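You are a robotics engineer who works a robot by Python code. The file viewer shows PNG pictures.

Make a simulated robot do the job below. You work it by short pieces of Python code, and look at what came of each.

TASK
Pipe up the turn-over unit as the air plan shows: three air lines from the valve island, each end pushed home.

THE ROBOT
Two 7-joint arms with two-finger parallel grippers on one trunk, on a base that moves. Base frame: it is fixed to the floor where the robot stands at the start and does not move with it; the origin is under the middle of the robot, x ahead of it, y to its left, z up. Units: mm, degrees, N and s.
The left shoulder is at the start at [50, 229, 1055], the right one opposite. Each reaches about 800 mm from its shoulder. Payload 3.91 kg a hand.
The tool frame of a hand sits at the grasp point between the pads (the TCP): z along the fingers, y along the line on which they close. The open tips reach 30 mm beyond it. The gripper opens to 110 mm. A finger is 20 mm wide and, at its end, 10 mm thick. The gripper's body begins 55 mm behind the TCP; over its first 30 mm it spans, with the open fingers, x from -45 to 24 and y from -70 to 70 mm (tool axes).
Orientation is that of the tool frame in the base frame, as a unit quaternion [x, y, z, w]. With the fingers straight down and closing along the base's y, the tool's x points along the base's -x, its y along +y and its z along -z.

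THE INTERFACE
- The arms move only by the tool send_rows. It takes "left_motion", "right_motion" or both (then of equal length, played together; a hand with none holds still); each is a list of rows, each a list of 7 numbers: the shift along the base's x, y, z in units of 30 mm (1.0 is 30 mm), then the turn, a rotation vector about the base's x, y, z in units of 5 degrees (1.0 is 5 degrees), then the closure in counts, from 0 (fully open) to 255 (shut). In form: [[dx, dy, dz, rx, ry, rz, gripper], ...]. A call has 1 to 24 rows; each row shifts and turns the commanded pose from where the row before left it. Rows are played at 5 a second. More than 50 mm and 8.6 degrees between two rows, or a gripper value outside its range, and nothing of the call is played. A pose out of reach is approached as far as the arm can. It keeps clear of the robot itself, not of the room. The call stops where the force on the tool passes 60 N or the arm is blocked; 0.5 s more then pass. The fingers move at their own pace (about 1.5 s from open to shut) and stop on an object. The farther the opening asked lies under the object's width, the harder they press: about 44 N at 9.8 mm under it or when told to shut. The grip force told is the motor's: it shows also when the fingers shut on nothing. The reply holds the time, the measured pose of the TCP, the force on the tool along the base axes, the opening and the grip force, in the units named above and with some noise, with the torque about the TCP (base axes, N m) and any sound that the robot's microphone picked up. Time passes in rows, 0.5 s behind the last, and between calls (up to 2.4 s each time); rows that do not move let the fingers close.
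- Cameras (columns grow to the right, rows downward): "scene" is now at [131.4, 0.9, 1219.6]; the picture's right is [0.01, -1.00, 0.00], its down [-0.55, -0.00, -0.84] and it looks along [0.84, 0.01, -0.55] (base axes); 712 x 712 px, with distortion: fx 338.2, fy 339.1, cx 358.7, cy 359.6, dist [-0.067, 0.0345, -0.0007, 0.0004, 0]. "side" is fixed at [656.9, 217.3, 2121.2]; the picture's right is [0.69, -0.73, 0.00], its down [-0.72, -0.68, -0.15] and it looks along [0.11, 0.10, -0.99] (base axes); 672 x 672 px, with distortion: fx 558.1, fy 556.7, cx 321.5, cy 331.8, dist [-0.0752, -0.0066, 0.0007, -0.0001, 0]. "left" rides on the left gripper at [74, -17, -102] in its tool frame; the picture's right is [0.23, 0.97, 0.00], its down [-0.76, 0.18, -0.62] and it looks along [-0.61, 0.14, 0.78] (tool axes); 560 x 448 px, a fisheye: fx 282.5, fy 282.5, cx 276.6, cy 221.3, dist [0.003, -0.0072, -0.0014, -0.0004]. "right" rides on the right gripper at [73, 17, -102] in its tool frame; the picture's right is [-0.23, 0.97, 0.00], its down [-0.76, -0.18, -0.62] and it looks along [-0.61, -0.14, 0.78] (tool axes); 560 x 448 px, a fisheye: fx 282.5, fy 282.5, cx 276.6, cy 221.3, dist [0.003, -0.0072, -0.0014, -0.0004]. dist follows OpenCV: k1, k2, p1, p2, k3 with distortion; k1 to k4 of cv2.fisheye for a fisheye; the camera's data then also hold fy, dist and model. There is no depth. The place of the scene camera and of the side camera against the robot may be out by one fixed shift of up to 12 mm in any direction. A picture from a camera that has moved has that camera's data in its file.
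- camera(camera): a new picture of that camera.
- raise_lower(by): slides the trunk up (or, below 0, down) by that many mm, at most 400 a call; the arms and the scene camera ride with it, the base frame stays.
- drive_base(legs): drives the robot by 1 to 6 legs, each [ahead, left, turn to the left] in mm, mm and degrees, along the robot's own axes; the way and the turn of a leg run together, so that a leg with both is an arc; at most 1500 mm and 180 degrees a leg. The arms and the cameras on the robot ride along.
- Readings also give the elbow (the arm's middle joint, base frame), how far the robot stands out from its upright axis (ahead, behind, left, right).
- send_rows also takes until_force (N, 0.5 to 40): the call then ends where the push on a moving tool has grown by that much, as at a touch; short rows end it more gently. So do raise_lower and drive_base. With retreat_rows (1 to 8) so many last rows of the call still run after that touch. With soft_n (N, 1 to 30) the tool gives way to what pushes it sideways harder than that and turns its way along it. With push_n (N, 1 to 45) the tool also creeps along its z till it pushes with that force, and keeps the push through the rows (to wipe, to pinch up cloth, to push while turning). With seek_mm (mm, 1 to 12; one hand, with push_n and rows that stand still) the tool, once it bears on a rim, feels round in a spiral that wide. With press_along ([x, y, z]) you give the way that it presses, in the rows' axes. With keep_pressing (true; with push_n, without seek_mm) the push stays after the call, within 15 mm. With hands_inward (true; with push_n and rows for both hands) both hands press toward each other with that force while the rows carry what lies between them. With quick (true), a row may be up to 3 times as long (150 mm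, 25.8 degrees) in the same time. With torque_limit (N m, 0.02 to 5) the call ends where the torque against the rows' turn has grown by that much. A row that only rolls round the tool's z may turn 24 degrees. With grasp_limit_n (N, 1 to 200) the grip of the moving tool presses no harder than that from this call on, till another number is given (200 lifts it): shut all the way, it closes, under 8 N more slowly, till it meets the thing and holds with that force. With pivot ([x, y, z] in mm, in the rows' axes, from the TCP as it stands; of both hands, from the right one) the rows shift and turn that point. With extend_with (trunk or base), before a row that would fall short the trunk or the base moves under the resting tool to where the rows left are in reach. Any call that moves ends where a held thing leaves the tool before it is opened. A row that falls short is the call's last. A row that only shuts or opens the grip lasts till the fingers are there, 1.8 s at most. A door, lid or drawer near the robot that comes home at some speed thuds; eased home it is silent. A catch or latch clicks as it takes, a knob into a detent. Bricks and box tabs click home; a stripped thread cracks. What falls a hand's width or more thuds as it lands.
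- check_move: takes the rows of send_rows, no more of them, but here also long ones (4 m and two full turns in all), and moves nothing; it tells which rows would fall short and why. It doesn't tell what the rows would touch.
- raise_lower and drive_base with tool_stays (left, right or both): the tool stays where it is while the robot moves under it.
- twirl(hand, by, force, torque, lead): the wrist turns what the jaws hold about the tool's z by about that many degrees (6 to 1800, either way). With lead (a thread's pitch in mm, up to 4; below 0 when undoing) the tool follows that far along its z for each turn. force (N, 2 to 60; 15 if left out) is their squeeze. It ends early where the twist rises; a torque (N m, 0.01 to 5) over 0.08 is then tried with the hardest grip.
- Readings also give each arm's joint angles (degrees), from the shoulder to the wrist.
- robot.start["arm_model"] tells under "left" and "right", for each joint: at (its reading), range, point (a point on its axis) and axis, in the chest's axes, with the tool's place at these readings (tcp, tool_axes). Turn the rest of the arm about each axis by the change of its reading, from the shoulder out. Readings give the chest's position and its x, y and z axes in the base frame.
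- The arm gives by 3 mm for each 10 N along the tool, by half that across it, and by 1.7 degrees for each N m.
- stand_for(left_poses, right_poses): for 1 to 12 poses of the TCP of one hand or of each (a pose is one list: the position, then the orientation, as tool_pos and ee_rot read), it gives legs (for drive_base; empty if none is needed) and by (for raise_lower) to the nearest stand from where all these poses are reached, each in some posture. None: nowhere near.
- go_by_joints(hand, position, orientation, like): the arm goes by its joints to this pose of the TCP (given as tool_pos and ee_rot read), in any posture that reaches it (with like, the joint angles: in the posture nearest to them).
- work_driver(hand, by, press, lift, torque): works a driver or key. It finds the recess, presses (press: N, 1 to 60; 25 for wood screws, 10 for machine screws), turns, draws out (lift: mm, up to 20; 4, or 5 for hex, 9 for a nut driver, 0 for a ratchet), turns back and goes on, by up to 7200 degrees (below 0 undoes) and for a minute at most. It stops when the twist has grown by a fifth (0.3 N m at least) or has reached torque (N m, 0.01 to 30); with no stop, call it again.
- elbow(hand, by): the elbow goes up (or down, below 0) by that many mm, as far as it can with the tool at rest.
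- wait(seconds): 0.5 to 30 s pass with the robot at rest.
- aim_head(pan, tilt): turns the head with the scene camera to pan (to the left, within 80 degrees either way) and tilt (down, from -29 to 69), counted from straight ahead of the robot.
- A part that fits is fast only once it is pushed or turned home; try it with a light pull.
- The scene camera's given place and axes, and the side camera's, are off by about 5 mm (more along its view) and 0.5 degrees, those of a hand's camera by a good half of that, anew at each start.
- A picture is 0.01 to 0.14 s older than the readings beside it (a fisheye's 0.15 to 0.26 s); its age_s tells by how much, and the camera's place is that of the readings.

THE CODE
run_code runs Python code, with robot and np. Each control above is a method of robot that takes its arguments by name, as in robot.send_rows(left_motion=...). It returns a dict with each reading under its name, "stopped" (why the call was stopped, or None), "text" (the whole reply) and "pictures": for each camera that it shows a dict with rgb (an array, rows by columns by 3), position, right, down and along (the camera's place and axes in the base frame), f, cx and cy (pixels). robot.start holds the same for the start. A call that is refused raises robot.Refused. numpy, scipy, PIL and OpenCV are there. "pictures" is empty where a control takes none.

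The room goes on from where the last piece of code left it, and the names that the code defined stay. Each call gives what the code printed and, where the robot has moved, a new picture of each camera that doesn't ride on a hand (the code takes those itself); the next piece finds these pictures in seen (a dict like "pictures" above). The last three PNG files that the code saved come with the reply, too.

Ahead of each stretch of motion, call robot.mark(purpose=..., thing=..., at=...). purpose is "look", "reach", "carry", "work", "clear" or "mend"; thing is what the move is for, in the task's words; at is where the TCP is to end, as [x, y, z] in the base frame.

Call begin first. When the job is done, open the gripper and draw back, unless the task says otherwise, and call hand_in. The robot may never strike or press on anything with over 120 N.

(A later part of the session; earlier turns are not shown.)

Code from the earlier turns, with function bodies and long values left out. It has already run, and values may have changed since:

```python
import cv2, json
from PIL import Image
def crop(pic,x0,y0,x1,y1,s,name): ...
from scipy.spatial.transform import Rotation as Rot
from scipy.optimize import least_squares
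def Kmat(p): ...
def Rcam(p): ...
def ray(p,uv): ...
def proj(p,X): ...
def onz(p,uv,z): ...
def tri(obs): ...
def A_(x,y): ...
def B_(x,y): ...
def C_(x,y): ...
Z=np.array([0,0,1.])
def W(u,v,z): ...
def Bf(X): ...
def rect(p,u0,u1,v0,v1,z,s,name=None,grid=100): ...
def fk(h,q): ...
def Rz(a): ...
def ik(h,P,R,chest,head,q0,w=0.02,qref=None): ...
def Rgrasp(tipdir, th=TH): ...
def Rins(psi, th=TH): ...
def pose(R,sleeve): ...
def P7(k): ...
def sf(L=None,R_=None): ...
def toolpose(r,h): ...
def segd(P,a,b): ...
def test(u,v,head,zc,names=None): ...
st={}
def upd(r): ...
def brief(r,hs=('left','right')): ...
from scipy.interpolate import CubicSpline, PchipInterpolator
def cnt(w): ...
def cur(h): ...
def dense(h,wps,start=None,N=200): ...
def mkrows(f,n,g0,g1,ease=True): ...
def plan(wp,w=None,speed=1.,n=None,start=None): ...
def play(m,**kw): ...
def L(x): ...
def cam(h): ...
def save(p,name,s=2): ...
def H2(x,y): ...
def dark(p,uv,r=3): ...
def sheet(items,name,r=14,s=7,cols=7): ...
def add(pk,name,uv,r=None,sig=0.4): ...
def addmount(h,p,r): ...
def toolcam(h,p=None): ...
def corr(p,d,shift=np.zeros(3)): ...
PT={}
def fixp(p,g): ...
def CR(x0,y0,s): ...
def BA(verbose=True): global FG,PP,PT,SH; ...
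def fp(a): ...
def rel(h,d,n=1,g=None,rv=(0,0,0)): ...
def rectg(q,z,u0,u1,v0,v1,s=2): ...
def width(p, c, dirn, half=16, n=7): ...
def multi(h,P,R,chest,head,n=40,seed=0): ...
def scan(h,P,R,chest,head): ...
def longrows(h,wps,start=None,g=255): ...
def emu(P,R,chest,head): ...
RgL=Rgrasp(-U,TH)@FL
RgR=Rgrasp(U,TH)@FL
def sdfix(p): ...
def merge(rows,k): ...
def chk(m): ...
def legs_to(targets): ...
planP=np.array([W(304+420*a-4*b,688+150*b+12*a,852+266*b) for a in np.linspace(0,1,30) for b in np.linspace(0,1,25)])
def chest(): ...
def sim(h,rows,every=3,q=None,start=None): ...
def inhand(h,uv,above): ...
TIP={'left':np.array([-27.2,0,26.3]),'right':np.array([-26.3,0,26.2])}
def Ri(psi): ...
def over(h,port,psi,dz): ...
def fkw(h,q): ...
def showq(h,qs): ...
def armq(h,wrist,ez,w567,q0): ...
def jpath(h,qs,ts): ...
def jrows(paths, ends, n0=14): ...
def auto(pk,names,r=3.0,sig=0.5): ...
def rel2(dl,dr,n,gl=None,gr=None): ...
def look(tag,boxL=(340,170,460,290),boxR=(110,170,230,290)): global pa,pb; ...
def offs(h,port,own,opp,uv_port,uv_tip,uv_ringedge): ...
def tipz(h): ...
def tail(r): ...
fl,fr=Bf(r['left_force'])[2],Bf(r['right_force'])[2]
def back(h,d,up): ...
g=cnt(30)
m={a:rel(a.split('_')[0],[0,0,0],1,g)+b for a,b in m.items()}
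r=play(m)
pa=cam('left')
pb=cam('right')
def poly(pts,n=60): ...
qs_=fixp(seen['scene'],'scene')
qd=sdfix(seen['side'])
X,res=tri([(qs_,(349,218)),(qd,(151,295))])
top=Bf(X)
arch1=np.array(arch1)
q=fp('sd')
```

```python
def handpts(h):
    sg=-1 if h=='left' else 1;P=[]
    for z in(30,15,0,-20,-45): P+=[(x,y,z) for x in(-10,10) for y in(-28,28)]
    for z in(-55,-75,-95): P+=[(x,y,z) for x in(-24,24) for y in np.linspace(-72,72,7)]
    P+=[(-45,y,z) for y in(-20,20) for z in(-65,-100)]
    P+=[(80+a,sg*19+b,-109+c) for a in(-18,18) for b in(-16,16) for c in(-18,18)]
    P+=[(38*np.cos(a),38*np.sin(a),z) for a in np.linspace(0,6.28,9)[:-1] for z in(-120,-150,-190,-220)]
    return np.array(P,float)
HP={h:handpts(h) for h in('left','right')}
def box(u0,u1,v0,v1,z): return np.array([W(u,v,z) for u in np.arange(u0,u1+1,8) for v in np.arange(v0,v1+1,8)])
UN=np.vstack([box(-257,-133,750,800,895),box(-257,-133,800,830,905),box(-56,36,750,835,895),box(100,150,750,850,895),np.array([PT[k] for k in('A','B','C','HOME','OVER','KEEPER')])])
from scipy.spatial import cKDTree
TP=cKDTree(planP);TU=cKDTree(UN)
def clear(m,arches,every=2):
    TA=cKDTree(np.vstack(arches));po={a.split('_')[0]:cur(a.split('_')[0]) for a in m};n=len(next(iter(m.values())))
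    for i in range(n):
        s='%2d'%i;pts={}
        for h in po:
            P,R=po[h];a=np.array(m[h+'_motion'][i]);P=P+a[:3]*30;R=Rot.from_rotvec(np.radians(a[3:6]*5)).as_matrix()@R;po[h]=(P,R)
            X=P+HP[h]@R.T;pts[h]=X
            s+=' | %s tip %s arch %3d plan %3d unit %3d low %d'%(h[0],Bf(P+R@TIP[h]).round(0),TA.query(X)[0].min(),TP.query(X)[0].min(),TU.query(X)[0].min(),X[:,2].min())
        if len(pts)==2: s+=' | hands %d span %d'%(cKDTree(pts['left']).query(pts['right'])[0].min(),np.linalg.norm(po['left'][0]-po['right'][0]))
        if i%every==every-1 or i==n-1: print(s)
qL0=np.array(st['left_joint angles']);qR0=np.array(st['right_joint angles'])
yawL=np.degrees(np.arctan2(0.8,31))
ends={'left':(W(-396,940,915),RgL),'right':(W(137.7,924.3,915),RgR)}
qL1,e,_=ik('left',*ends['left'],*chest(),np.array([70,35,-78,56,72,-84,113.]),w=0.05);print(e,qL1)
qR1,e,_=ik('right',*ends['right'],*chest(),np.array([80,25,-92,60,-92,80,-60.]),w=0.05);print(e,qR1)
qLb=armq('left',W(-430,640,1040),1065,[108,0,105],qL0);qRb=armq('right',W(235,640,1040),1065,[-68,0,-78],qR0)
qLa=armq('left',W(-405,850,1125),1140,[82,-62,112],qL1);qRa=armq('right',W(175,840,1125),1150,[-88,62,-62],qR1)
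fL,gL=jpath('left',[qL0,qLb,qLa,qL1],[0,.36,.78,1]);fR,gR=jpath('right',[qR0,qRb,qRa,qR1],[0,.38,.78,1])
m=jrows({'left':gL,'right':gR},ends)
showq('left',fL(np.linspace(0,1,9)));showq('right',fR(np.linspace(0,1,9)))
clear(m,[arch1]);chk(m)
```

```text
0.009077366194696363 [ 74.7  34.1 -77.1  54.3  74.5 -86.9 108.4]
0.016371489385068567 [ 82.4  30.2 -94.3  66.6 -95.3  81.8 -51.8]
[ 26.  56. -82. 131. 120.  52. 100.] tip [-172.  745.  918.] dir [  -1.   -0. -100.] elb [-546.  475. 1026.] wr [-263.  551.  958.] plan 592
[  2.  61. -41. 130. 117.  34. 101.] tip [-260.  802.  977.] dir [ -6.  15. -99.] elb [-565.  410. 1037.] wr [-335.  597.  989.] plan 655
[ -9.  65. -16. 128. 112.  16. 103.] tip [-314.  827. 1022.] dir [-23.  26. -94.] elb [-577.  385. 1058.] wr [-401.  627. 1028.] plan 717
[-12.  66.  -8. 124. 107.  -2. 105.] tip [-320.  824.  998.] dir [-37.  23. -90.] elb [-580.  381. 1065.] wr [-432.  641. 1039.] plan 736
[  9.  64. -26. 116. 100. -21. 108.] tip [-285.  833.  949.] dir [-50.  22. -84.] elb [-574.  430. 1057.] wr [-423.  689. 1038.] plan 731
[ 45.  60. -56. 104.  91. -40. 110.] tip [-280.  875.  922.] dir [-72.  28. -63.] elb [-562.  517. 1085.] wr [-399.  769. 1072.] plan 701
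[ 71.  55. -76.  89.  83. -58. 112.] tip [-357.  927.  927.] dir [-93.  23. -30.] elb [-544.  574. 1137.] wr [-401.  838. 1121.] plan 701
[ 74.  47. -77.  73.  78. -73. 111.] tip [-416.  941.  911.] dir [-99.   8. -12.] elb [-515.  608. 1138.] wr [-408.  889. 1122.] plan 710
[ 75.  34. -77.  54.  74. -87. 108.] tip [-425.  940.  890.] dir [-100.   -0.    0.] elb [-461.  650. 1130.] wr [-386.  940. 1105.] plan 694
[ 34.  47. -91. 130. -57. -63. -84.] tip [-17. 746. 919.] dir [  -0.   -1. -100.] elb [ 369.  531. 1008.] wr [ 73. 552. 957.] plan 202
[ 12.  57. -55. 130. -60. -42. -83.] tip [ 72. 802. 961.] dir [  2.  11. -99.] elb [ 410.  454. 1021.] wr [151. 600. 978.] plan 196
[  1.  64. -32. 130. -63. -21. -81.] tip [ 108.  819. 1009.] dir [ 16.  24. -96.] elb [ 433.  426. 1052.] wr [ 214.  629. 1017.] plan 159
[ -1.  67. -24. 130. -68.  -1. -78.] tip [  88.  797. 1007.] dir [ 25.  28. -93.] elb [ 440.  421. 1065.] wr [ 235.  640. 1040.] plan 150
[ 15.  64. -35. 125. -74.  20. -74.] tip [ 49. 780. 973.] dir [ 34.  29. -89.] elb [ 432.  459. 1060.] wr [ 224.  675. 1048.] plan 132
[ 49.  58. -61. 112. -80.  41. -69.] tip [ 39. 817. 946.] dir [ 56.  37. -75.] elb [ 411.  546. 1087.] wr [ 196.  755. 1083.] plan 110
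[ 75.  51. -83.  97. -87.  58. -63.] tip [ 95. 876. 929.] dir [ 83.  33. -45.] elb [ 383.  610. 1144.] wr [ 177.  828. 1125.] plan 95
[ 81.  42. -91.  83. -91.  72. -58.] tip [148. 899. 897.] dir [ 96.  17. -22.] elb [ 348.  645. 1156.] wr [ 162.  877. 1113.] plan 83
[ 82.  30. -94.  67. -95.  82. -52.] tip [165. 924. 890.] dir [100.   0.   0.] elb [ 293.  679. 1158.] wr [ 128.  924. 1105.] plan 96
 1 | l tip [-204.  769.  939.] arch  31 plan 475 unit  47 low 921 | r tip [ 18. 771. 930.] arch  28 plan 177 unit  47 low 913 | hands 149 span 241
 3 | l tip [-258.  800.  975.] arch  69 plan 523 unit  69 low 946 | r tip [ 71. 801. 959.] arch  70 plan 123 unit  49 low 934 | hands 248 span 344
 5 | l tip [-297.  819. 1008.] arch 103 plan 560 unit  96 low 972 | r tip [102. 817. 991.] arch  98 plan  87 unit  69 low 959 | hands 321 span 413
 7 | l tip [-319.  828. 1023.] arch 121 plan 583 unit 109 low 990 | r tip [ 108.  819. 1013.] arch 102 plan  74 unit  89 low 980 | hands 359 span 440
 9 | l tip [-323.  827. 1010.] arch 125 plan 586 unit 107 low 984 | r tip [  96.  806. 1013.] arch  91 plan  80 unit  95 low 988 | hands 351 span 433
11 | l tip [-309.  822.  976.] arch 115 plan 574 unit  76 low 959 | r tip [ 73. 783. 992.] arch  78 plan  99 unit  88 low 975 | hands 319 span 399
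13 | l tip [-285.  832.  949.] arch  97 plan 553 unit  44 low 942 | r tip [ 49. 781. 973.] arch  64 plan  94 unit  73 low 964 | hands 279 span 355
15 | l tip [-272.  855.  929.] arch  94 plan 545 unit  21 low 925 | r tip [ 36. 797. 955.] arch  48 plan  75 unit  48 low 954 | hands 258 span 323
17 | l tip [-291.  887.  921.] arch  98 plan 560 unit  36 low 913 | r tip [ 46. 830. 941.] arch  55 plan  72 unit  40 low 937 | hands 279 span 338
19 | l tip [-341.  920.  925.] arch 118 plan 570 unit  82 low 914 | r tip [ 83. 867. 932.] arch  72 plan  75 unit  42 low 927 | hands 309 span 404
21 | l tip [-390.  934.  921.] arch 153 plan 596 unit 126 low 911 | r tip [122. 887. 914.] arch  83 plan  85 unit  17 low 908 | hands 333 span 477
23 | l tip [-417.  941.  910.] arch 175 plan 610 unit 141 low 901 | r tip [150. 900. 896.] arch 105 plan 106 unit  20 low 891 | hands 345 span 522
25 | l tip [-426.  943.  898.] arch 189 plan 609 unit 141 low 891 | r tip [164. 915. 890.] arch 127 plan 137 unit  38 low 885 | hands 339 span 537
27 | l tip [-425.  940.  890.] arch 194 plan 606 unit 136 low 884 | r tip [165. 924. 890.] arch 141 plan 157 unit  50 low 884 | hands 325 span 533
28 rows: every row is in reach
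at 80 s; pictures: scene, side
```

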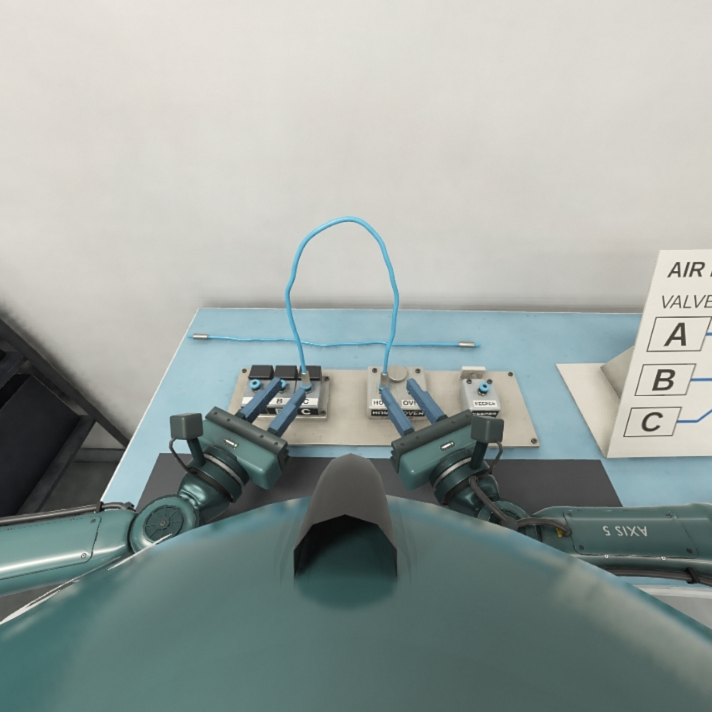

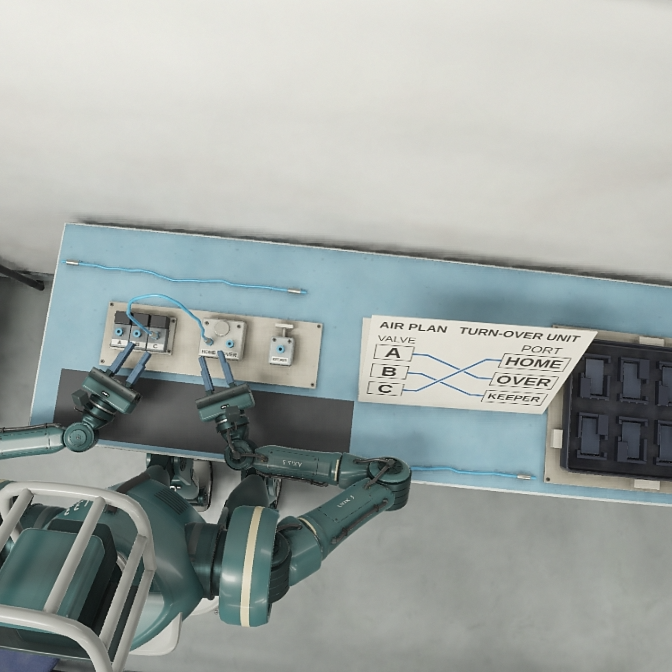

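```python
def wpath(h,q0,q1,tips,ts,bump7=0.,s6=None,N=41):
    p0,R0,_=fkw(h,q0);p1,R1,_=fkw(h,q1)
    ft=PchipInterpolator([0]+list(ts)+[1],np.array([p0+R0@TIP[h]]+[W(*t) for t in tips]+[p1+R1@TIP[h]]))
    qs=[];q=q0.copy();A=np.linspace(0,1,N)
    for a in A:
        b=a if s6 is None else float(PchipInterpolator(*s6)(a))
        qq=q0+(q1-q0)*b;qq[6]+=bump7*np.sin(np.pi*a)
        def f(x):
            z=qq.copy();z[[0,1,3]]=x;p,R,_=fkw(h,z);return p+R@TIP[h]-ft(a)
        qq[[0,1,3]]=least_squares(f,q[[0,1,3]]).x;q=qq;qs.append(q.copy())
    return jpath(h,qs,A)
fL,gL=wpath('left',qL0,qL1,[(-240,775,975),(-320,835,985),(-400,915,945)],[.25,.52,.8])
fR,gR=wpath('right',qR0,qR1,[(30,770,975),(85,825,985),(140,900,950)],[.25,.52,.8])
m=jrows({'left':gL,'right':gR},ends)
showq('left',fL(np.linspace(0,1,9)));showq('right',fR(np.linspace(0,1,9)))
clear(m,[arch1]);chk(m)
```

```text
[ 26.  56. -82. 131. 120.  52. 100.] tip [-172.  745.  918.] dir [  -1.   -0. -100.] elb [-546.  475. 1026.] wr [-263.  551.  958.] plan 592
[ 34.  70. -81. 133. 114.  34. 101.] tip [-206.  756.  955.] dir [-22.  17. -96.] elb [-584.  461. 1094.] wr [-327.  579.  992.] plan 651
[ 44.  79. -80. 132. 108.  17. 102.] tip [-240.  775.  975.] dir [-43.  31. -85.] elb [-600.  447. 1141.] wr [-376.  613. 1029.] plan 695
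[ 54.  82. -80. 127. 103.  -0. 103.] tip [-275.  801.  982.] dir [-60.  40. -70.] elb [-604.  442. 1161.] wr [-409.  651. 1065.] plan 724
[ 63.  81. -79. 121.  97. -18. 104.] tip [-314.  830.  985.] dir [-73.  43. -54.] elb [-603.  451. 1168.] wr [-431.  688. 1102.] plan 736
[ 69.  75. -79. 112.  91. -35. 105.] tip [-354.  866.  977.] dir [-83.  40. -39.] elb [-596.  480. 1165.] wr [-441.  735. 1128.] plan 736
[ 73.  65. -78.  98.  86. -52. 106.] tip [-390.  904.  955.] dir [-91.  32. -26.] elb [-575.  530. 1157.] wr [-437.  796. 1138.] plan 736
[ 74.  53. -78.  83.  80. -70. 107.] tip [-412.  927.  928.] dir [-97.  21. -13.] elb [-539.  584. 1146.] wr [-416.  858. 1135.] plan 716
[ 75.  34. -77.  54.  74. -87. 108.] tip [-425.  940.  890.] dir [-100.   -0.    0.] elb [-461.  650. 1130.] wr [-386.  940. 1105.] plan 694
[ 34.  47. -91. 130. -57. -63. -84.] tip [-17. 746. 919.] dir [  -0.   -1. -100.] elb [ 369.  531. 1008.] wr [ 73. 552. 957.] plan 202
[ 42.  60. -92. 133. -61. -45. -80.] tip [  6. 755. 955.] dir [ 10.  13. -99.] elb [ 416.  520. 1068.] wr [134. 580. 983.] plan 204
[ 52.  69. -92. 132. -66. -27. -76.] tip [ 30. 770. 975.] dir [ 24.  24. -94.] elb [ 440.  506. 1116.] wr [ 181.  617. 1013.] plan 183
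[ 62.  74. -92. 128. -71.  -9. -72.] tip [ 55. 792. 982.] dir [ 39.  32. -86.] elb [ 449.  499. 1146.] wr [ 214.  658. 1047.] plan 150
[ 72.  74. -93. 123. -76.  10. -68.] tip [ 81. 820. 985.] dir [ 54.  37. -76.] elb [ 449.  507. 1163.] wr [ 233.  702. 1086.] plan 123
[ 80.  69. -93. 114. -81.  28. -64.] tip [107. 854. 978.] dir [ 69.  36. -63.] elb [ 438.  535. 1173.] wr [ 235.  750. 1120.] plan 102
[ 85.  59. -94. 103. -86.  46. -60.] tip [132. 889. 959.] dir [ 84.  29. -47.] elb [ 413.  580. 1180.] wr [ 218.  806. 1141.] plan 87
[ 86.  47. -94.  89. -90.  64. -56.] tip [150. 912. 932.] dir [ 95.  18. -27.] elb [ 369.  630. 1179.] wr [ 180.  860. 1142.] plan 86
[ 82.  30. -94.  67. -95.  82. -52.] tip [165. 924. 890.] dir [100.   0.   0.] elb [ 293.  679. 1158.] wr [ 128.  924. 1105.] plan 96
 1 | l tip [-187.  749.  935.] arch  45 plan 459 unit  50 low 918 | r tip [ -5. 750. 935.] arch  45 plan 191 unit  46 low 918 | hands 122 span 203
 3 | l tip [-213.  759.  960.] arch  51 plan 481 unit  70 low 942 | r tip [ 12. 758. 960.] arch  45 plan 165 unit  71 low 938 | hands 162 span 245
 5 | l tip [-238.  773.  974.] arch  60 plan 504 unit  72 low 951 | r tip [ 30. 769. 974.] arch  49 plan 143 unit  77 low 955 | hands 202 span 285
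 7 | l tip [-264.  792.  980.] arch  75 plan 530 unit  65 low 956 | r tip [ 48. 785. 980.] arch  55 plan 121 unit  75 low 961 | hands 245 span 324
 9 | l tip [-292.  814.  983.] arch 101 plan 559 unit  70 low 965 | r tip [ 68. 804. 983.] arch  66 plan  99 unit  79 low 969 | hands 294 span 366
11 | l tip [-321.  836.  985.] arch 132 plan 590 unit  80 low 971 | r tip [ 86. 826. 985.] arch  84 plan  82 unit  87 low 978 | hands 342 span 406
13 | l tip [-351.  863.  978.] arch 154 plan 606 unit  89 low 962 | r tip [105. 852. 979.] arch 108 plan  67 unit  77 low 971 | hands 393 span 446
15 | l tip [-380.  893.  962.] arch 151 plan 607 unit 108 low 947 | r tip [125. 879. 966.] arch 120 plan  54 unit  62 low 957 | hands 396 span 483
17 | l tip [-401.  916.  944.] arch 154 plan 607 unit 129 low 931 | r tip [141. 901. 949.] arch 108 plan  62 unit  53 low 941 | hands 377 span 509
19 | l tip [-415.  930.  922.] arch 163 plan 606 unit 145 low 911 | r tip [153. 915. 926.] arch 111 plan 100 unit  46 low 918 | hands 351 span 524
21 | l tip [-423.  939.  896.] arch 184 plan 605 unit 139 low 889 | r tip [163. 923. 897.] arch 132 plan 145 unit  48 low 891 | hands 330 span 532
22 | l tip [-425.  940.  890.] arch 194 plan 606 unit 136 low 884 | r tip [165. 924. 890.] arch 141 plan 157 unit  50 low 884 | hands 325 span 533
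23 rows: every row is in reach
at 80 s; pictures: scene, side
```

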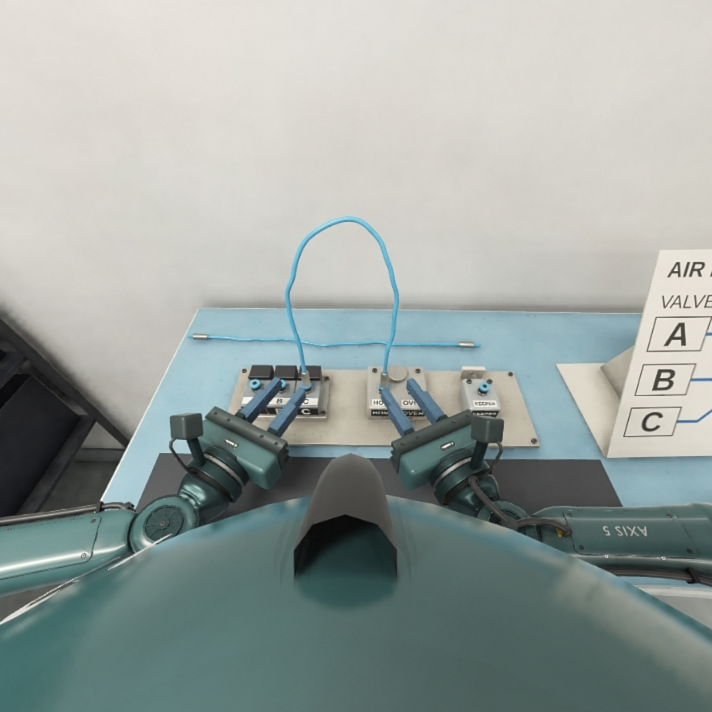

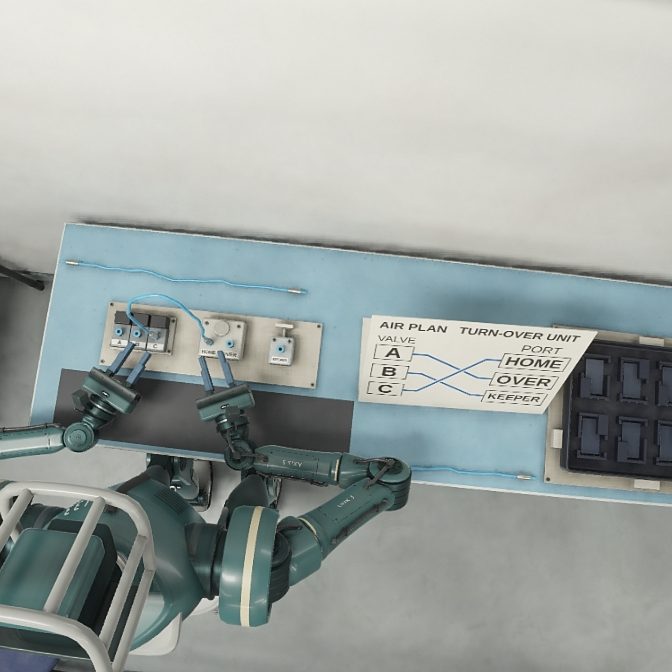

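```python
fR,gR=wpath('right',qR0,qR1,[(28,770,975),(72,825,985),(125,902,950)],[.25,.52,.8])
m=jrows({'left':gL,'right':gR},ends)
if chk(m):
    robot.mark(purpose='reach',thing='second air line, both ends',at=L(W(-396,940,881)))
    r=play(m);brief(r)
    pa=cam('left');pb=cam('right');addmount('left',pa,st);addmount('right',pb,st)
    def two(pa,pb,name='b.png'): Image.fromarray(np.hstack([cv2.resize(p['rgb'][90:240,220:340],None,fx=6,fy=6,interpolation=cv2.INTER_CUBIC) for p in(pa,pb)])).save(name)
    two(pa,pb);Image.fromarray(np.hstack([pa['rgb'],pb['rgb']])).save('a.png')
```

```text
24 rows: every row is in reach
t 85.2 stopped None
  left uvz [-396.4  941.4  912.5] F [-0.1  0.2 -0.6] w 30.5 gf 0.1 q [ 81.  34. -91.  53.  84. -82. 109.] elb [-462.  653. 1152.]
  right uvz [136.7 922.4 913.4] F [-0.2 -0.3 -0.2] w 30.4 gf 0.0 q [  99.   24. -127.   67.  -70.   66.  -53.] elb [ 269.  691. 1230.]
at 85 s; pictures: scene, side, b.png, a.png
```

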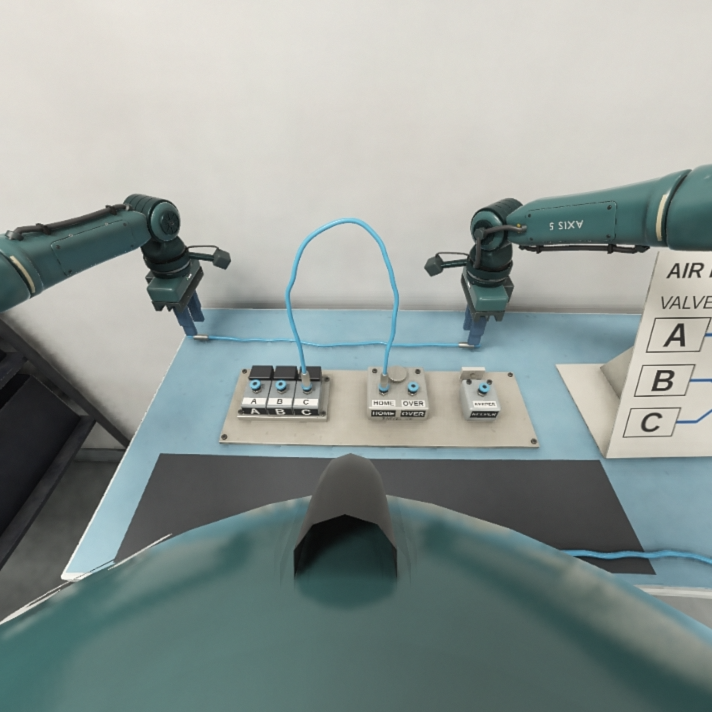

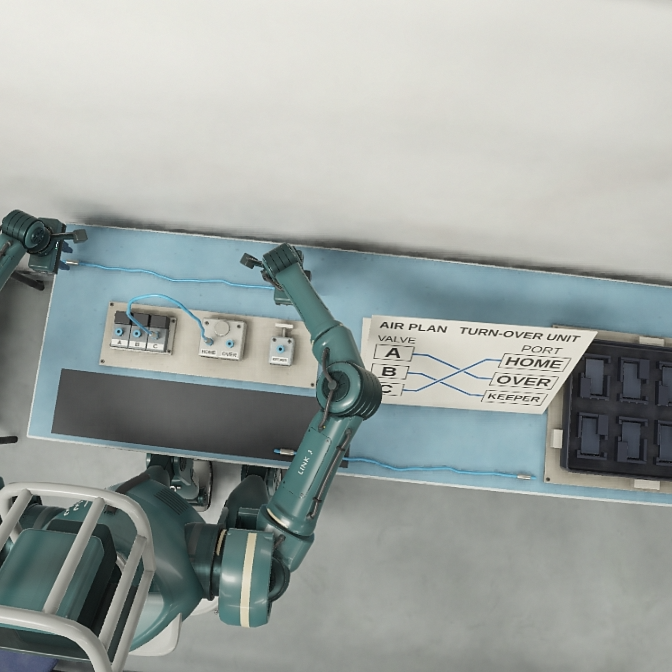

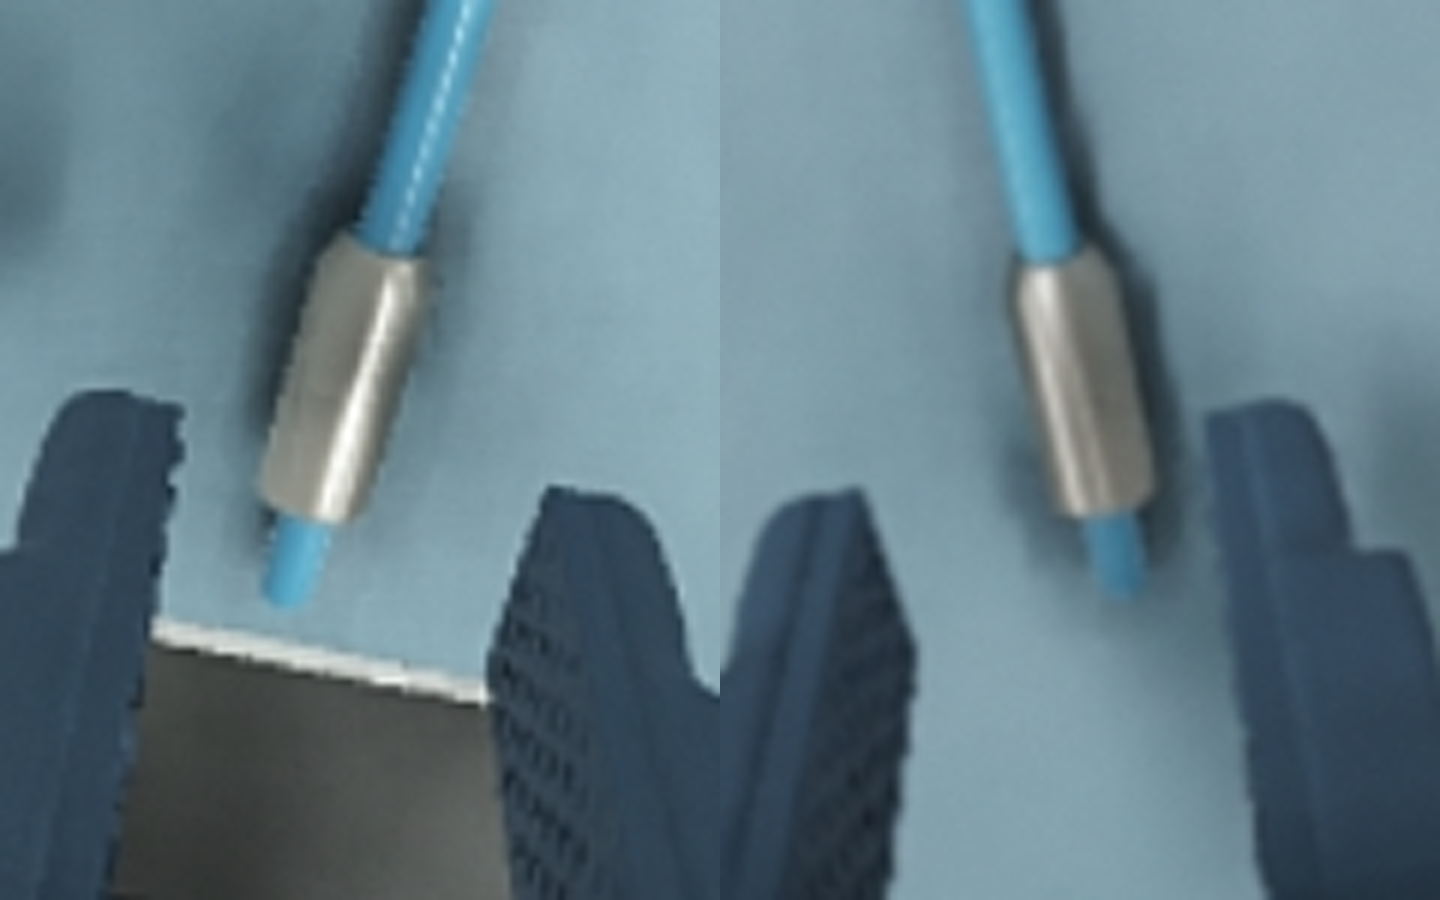

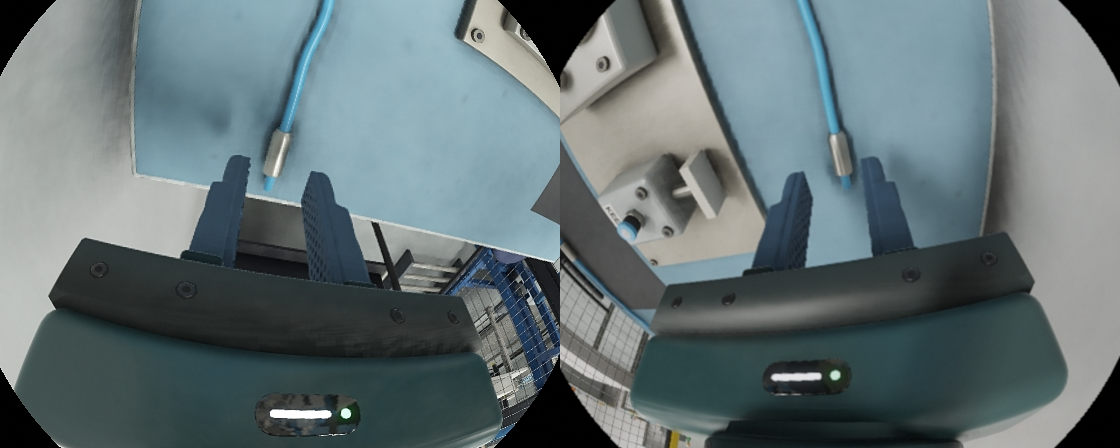

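```python
cTL=CR(220,90,6);cTR=CR(220-120,90,6)
def aim(h,front,sides):
    T,R=cur(h);tc=fixp(toolcam(h),h);o=T+R@tc['position']
    def at(uv,z): d=R@ray(tc,uv);return Bf(o+d*(z-o[2])/d[2])
    f=at(front,861.);s=[at(a,855.5) for a in sides]
    mid_f=(s[0]+s[1])/2;mid_r=(s[2]+s[3])/2;d=mid_r-mid_f;d/=np.linalg.norm(d)
    tgt=np.array([f[0],mid_f[1],0])+d*14.2;yaw=np.degrees(np.arctan(d[1]/d[0]))
    print(h,'front',f,'yaw %.1f'%yaw,'TCP to',tgt[:2],'from',Bf(T));return tgt-Bf(T)*[1,1,0],yaw
dL,yL=aim('left',cTL(308,523),[cTL(259,488),cTL(367,503),cTL(316,272),cTL(430,295)])
dR,yR=aim('right',cTR(1103,517),[cTR(1052,495),cTR(1156,483),cTR(1010,295),cTR(1118,275)])
assert max(abs(dL).max(),abs(dR).max())<5
zl,zr=st['left_tool_pos'][2],st['right_tool_pos'][2]
r=play({'left_motion':rel('left',W(dL[0],dL[1],884.5-zl),3,rv=(0,0,yL)),'right_motion':rel('right',W(dR[0],dR[1],885-zr),3,rv=(0,0,yR))});brief(r)
r=play({'left_motion':rel('left',[0,0,-9],6)},until_force=3);brief(r,['left'])
r=play({'right_motion':rel('right',[0,0,-9],6)},until_force=3);brief(r,['right'])
pa=cam('left');pb=cam('right');addmount('left',pa,st);addmount('right',pb,st);two(pa,pb)
```

```text
left front [-411.2  941.1  861. ] yaw -0.6 TCP to [-397.   940.5] from [-396.4  941.4  912.5]
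right front [151.1 924.2 861. ] yaw -3.2 TCP to [136.9 925.3] from [136.7 922.4 913.4]
t 86.2 stopped None
  left uvz [-395.8  940.8  886.6] F [0.1 0.  0.4] w 30.5 gf 0.1 q [ 78.  33. -91.  51.  84. -79. 107.] elb [-454.  657. 1137.]
  right uvz [134.6 924.7 886.3] F [-0.1  0.5 -0.8] w 30.4 gf 0.1 q [  94.   24. -123.   64.  -74.   65.  -50.] elb [ 265.  693. 1205.]
STOP stopped in row 6 (left hand): the force on the tool changed by as much as was asked; the commanded pose now lies on the row's line, as far along as the tool got
t 87.9 stopped stopped in row 6 (left hand): the force on the tool changed by as much as was asked; the commanded pose now lies on the row's line, as far along as the tool got
  left uvz [-396.4  940.5  879.5] F [ 0.3 -0.5  1.8] w 30.5 gf 0.1 q [ 77.  32. -90.  50.  84. -79. 107.] elb [-451.  656. 1139.]
STOP stopped in row 6 (right hand): the force on the tool changed by as much as was asked; the commanded pose now lies on the row's line, as far along as the tool got
t 89.6 stopped stopped in row 6 (right hand): the force on the tool changed by as much as was asked; the commanded pose now lies on the row's line, as far along as the tool got
  right uvz [135.9 924.9 879.7] F [0.2 0.4 0.2] w 30.4 gf 0.3 q [  93.   24. -123.   64.  -75.   65.  -50.] elb [ 266.  692. 1197.]
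at 90 s; pictures: scene, side, b.png
```

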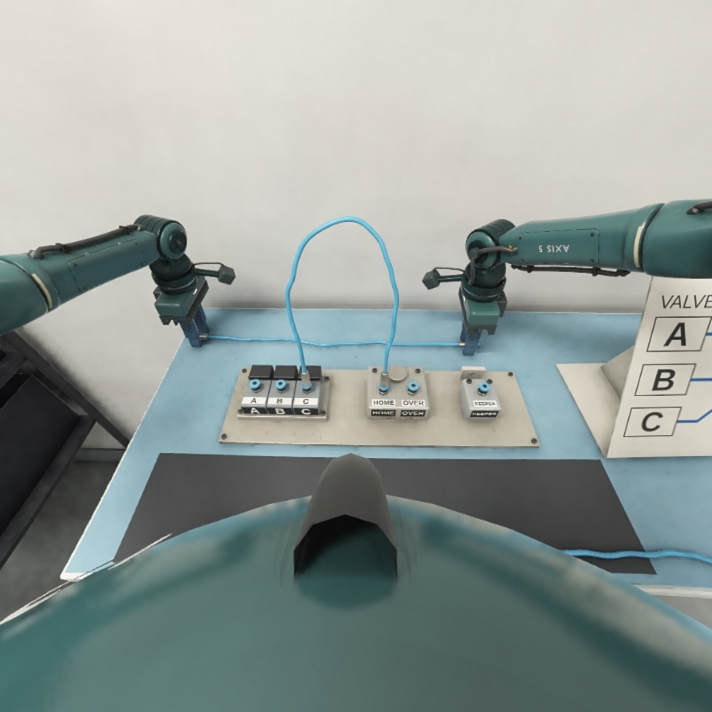

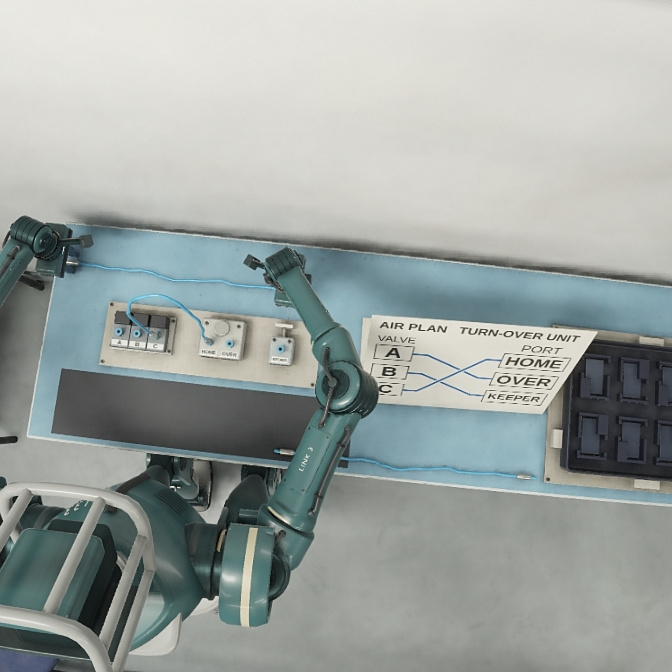

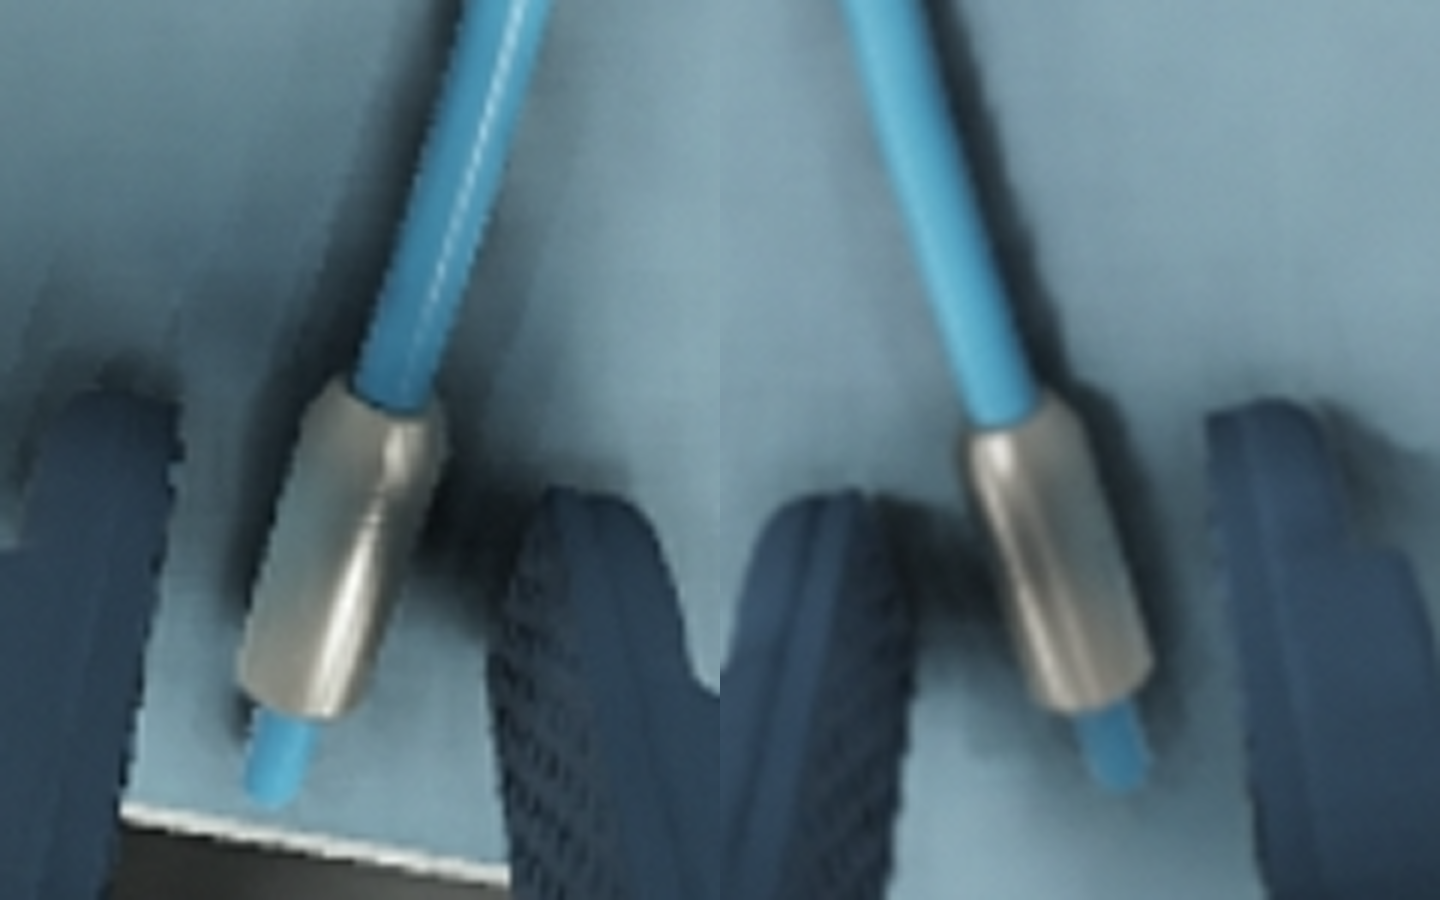

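```python
for h,c,a,b in(('left',cTL,(268,810),(300,715)),('right',cTR,(1122,795),(1088,712))):
    t=inhand(h,c(*a),7.5);f=inhand(h,c(*b),11);print(h,t,f);x=(t[0]+f[0]-13.7)/2-0.2;TIP[h]=np.array([x,0,(24.9-0.0523*x)/.9986])
print(TIP)
r=play({'left_motion':rel('left',[0,0,0.5],1,255)+rel('left',[0,0,0],3,255),'right_motion':rel('right',[0,0,0],4,255)});brief(r)
pa=cam('left');pb=cam('right');two(pa,pb)
qL0=np.array(st['left_joint angles']);qR0=np.array(st['right_joint angles'])
ends={'left':over('left','B',25,12),'right':over('right','KEEPER',-25,12)}
qL1,e,_=ik('left',*ends['left'],*chest(),np.array([32,56,-82,126,122,48,100.]),w=0.05);print(e,qL1)
qR1,e,_=ik('right',*ends['right'],*chest(),np.array([45,65,-100,125,-65,-55,-70.]),w=0.05);print(e,qR1)
fL,gL=wpath('left',qL0,qL1,[(-385,925,915),(-290,860,975),(-215,795,975),(-197,783,945)],[.2,.5,.78,.92],bump7=25)
fR,gR=wpath('right',qR0,qR1,[(140,912,915),(95,850,975),(110,795,975),(123,782,945)],[.2,.5,.78,.92],bump7=25)
m=jrows({'left':gL,'right':gR},ends,20)
showq('left',fL(np.linspace(0,1,9)));showq('right',fR(np.linspace(0,1,9)))
clear(m,[arch1]);chk(m)
```

```text
left [-27.5   0.2  24.4] [-13.    0.1  20.1]
right [-27.1   0.1  24.4] [-13.3  -0.3  20.1]
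{'left': array([-27.3,   0. ,  26.4]), 'right': array([-27.2,   0. ,  26.4])}
t 91.2 stopped None
  left uvz [-395.8  940.8  881. ] F [-0.5  0.5 -0.2] w 10.6 gf 44.1 q [ 78.  33. -90.  50.  84. -79. 107.] elb [-453.  656. 1138.]
  right uvz [135.9 924.9 879.6] F [0.6 0.  0.4] w 10.5 gf 44.4 q [  93.   24. -123.   64.  -75.   65.  -50.] elb [ 266.  692. 1197.]
0.006919749815891927 [ 31.3  58.6 -80.8 127.6 121.9  47.2 105.6]
0.025699999361077114 [ 45.7  73.2 -98.8 127.4 -69.8 -49.2 -53. ]
[ 78.  33. -90.  50.  84. -79. 107.] tip [-426.  941.  857.] dir [-100.    1.    0.] elb [-454.  656. 1137.] wr [-387.  942. 1072.] plan 697
[ 79.  49. -89.  75.  88. -63. 116.] tip [-402.  934.  895.] dir [-97.   1. -24.] elb [-525.  603. 1155.] wr [-414.  879. 1106.] plan 715
[ 78.  60. -88.  91.  93. -47. 124.] tip [-372.  917.  928.] dir [-87.  -2. -49.] elb [-561.  557. 1161.] wr [-430.  824. 1116.] plan 731
[ 75.  68. -87. 104.  98. -32. 130.] tip [-331.  890.  960.] dir [-71.   0. -70.] elb [-582.  517. 1163.] wr [-430.  772. 1114.] plan 733
[ 69.  73. -86. 113. 103. -16. 131.] tip [-290.  860.  975.] dir [-52.   3. -86.] elb [-592.  492. 1158.] wr [-418.  728. 1093.] plan 724
[ 60.  74. -84. 120. 107.  -0. 129.] tip [-252.  828.  975.] dir [-32.   4. -95.] elb [-594.  478. 1146.] wr [-396.  687. 1059.] plan 705
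[ 51.  73. -83. 127. 112.  16. 124.] tip [-220.  799.  975.] dir [-15.   5. -99.] elb [-592.  474. 1128.] wr [-365.  645. 1029.] plan 679
[ 40.  67. -82. 129. 117.  31. 115.] tip [-200.  785.  958.] dir [  -4.    4. -100.] elb [-579.  480. 1092.] wr [-328.  612.  994.] plan 645
[ 31.  59. -81. 128. 122.  47. 106.] tip [-195.  782.  922.] dir [  -0.   -0. -100.] elb [-555.  484. 1045.] wr [-286.  587.  960.] plan 606
[  93.   24. -123.   64.  -75.   65.  -50.] tip [164. 924. 856.] dir [100.  -6.   0.] elb [ 265.  693. 1200.] wr [ 125.  925. 1071.] plan 109
[  98.   38. -120.   80.  -74.   51.  -41.] tip [149. 919. 895.] dir [ 94. -18. -30.] elb [ 331.  658. 1223.] wr [ 171.  886. 1109.] plan 86
[ 100.   51. -117.   94.  -73.   36.  -33.] tip [134. 904. 928.] dir [ 76. -26. -60.] elb [ 384.  613. 1221.] wr [ 212.  838. 1121.] plan 73
[  97.   62. -114.  106.  -73.   22.  -28.] tip [113. 875. 960.] dir [ 52. -27. -81.] elb [ 421.  567. 1208.] wr [ 234.  783. 1116.] plan 81
[  91.   69. -111.  115.  -72.    8.  -27.] tip [ 95. 850. 975.] dir [ 29. -25. -92.] elb [ 439.  534. 1190.] wr [ 240.  738. 1093.] plan 96
[  81.   75. -108.  122.  -72.   -6.  -29.] tip [ 95. 825. 975.] dir [ 10. -22. -97.] elb [ 451.  504. 1174.] wr [ 245.  692. 1060.] plan 114
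[  70.   80. -105.  128.  -71.  -21.  -35.] tip [107. 799. 975.] dir [ -1. -14. -99.] elb [ 459.  474. 1165.] wr [ 246.  642. 1035.] plan 141
[  58.   80. -102.  130.  -70.  -35.  -43.] tip [120. 785. 958.] dir [  -4.   -7. -100.] elb [ 459.  467. 1152.] wr [ 238.  607. 1004.] plan 159
[ 46.  73. -99. 127. -70. -49. -53.] tip [125. 781. 920.] dir [   0.   -0. -100.] elb [ 448.  482. 1118.] wr [216. 586. 959.] plan 166
 1 | l tip [-414.  939.  875.] arch 182 plan 608 unit 123 low 868 | r tip [157. 923. 874.] arch 146 plan 128 unit  48 low 869 | hands 339 span 520
 3 | l tip [-393.  930.  903.] arch 171 plan 607 unit 119 low 896 | r tip [145. 916. 903.] arch 140 plan  77 unit  48 low 901 | hands 365 span 500
 5 | l tip [-369.  916.  928.] arch 160 plan 606 unit 103 low 922 | r tip [133. 903. 928.] arch 132 plan  42 unit  52 low 931 | hands 397 span 479
 7 | l tip [-338.  895.  954.] arch 153 plan 603 unit  87 low 951 | r tip [117. 881. 954.] arch 123 plan  42 unit  69 low 961 | hands 374 span 447
 9 | l tip [-304.  871.  972.] arch 125 plan 571 unit  76 low 973 | r tip [101. 858. 972.] arch 110 plan  55 unit  92 low 984 | hands 332 span 411
11 | l tip [-275.  848.  975.] arch  90 plan 542 unit  75 low 980 | r tip [ 93. 841. 974.] arch  98 plan  65 unit  88 low 987 | hands 301 span 384
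13 | l tip [-245.  822.  975.] arch  57 plan 515 unit  79 low 975 | r tip [ 97. 820. 975.] arch  99 plan  71 unit  87 low 978 | hands 283 span 367
15 | l tip [-221.  800.  975.] arch  35 plan 493 unit  77 low 966 | r tip [107. 800. 975.] arch 108 plan  62 unit  82 low 969 | hands 274 span 357
17 | l tip [-204.  788.  966.] arch  25 plan 478 unit  66 low 951 | r tip [117. 788. 966.] arch 120 plan  61 unit  76 low 955 | hands 269 span 350
19 | l tip [-196.  783.  939.] arch  19 plan 471 unit  47 low 924 | r tip [124. 781. 939.] arch 127 plan  64 unit  54 low 926 | hands 266 span 345
21 | l tip [-195.  782.  922.] arch  17 plan 469 unit  32 low 908 | r tip [125. 781. 920.] arch 128 plan  67 unit  40 low 907 | hands 255 span 341
22 rows: every row is in reach
at 91 s; pictures: scene, side, b.png
```

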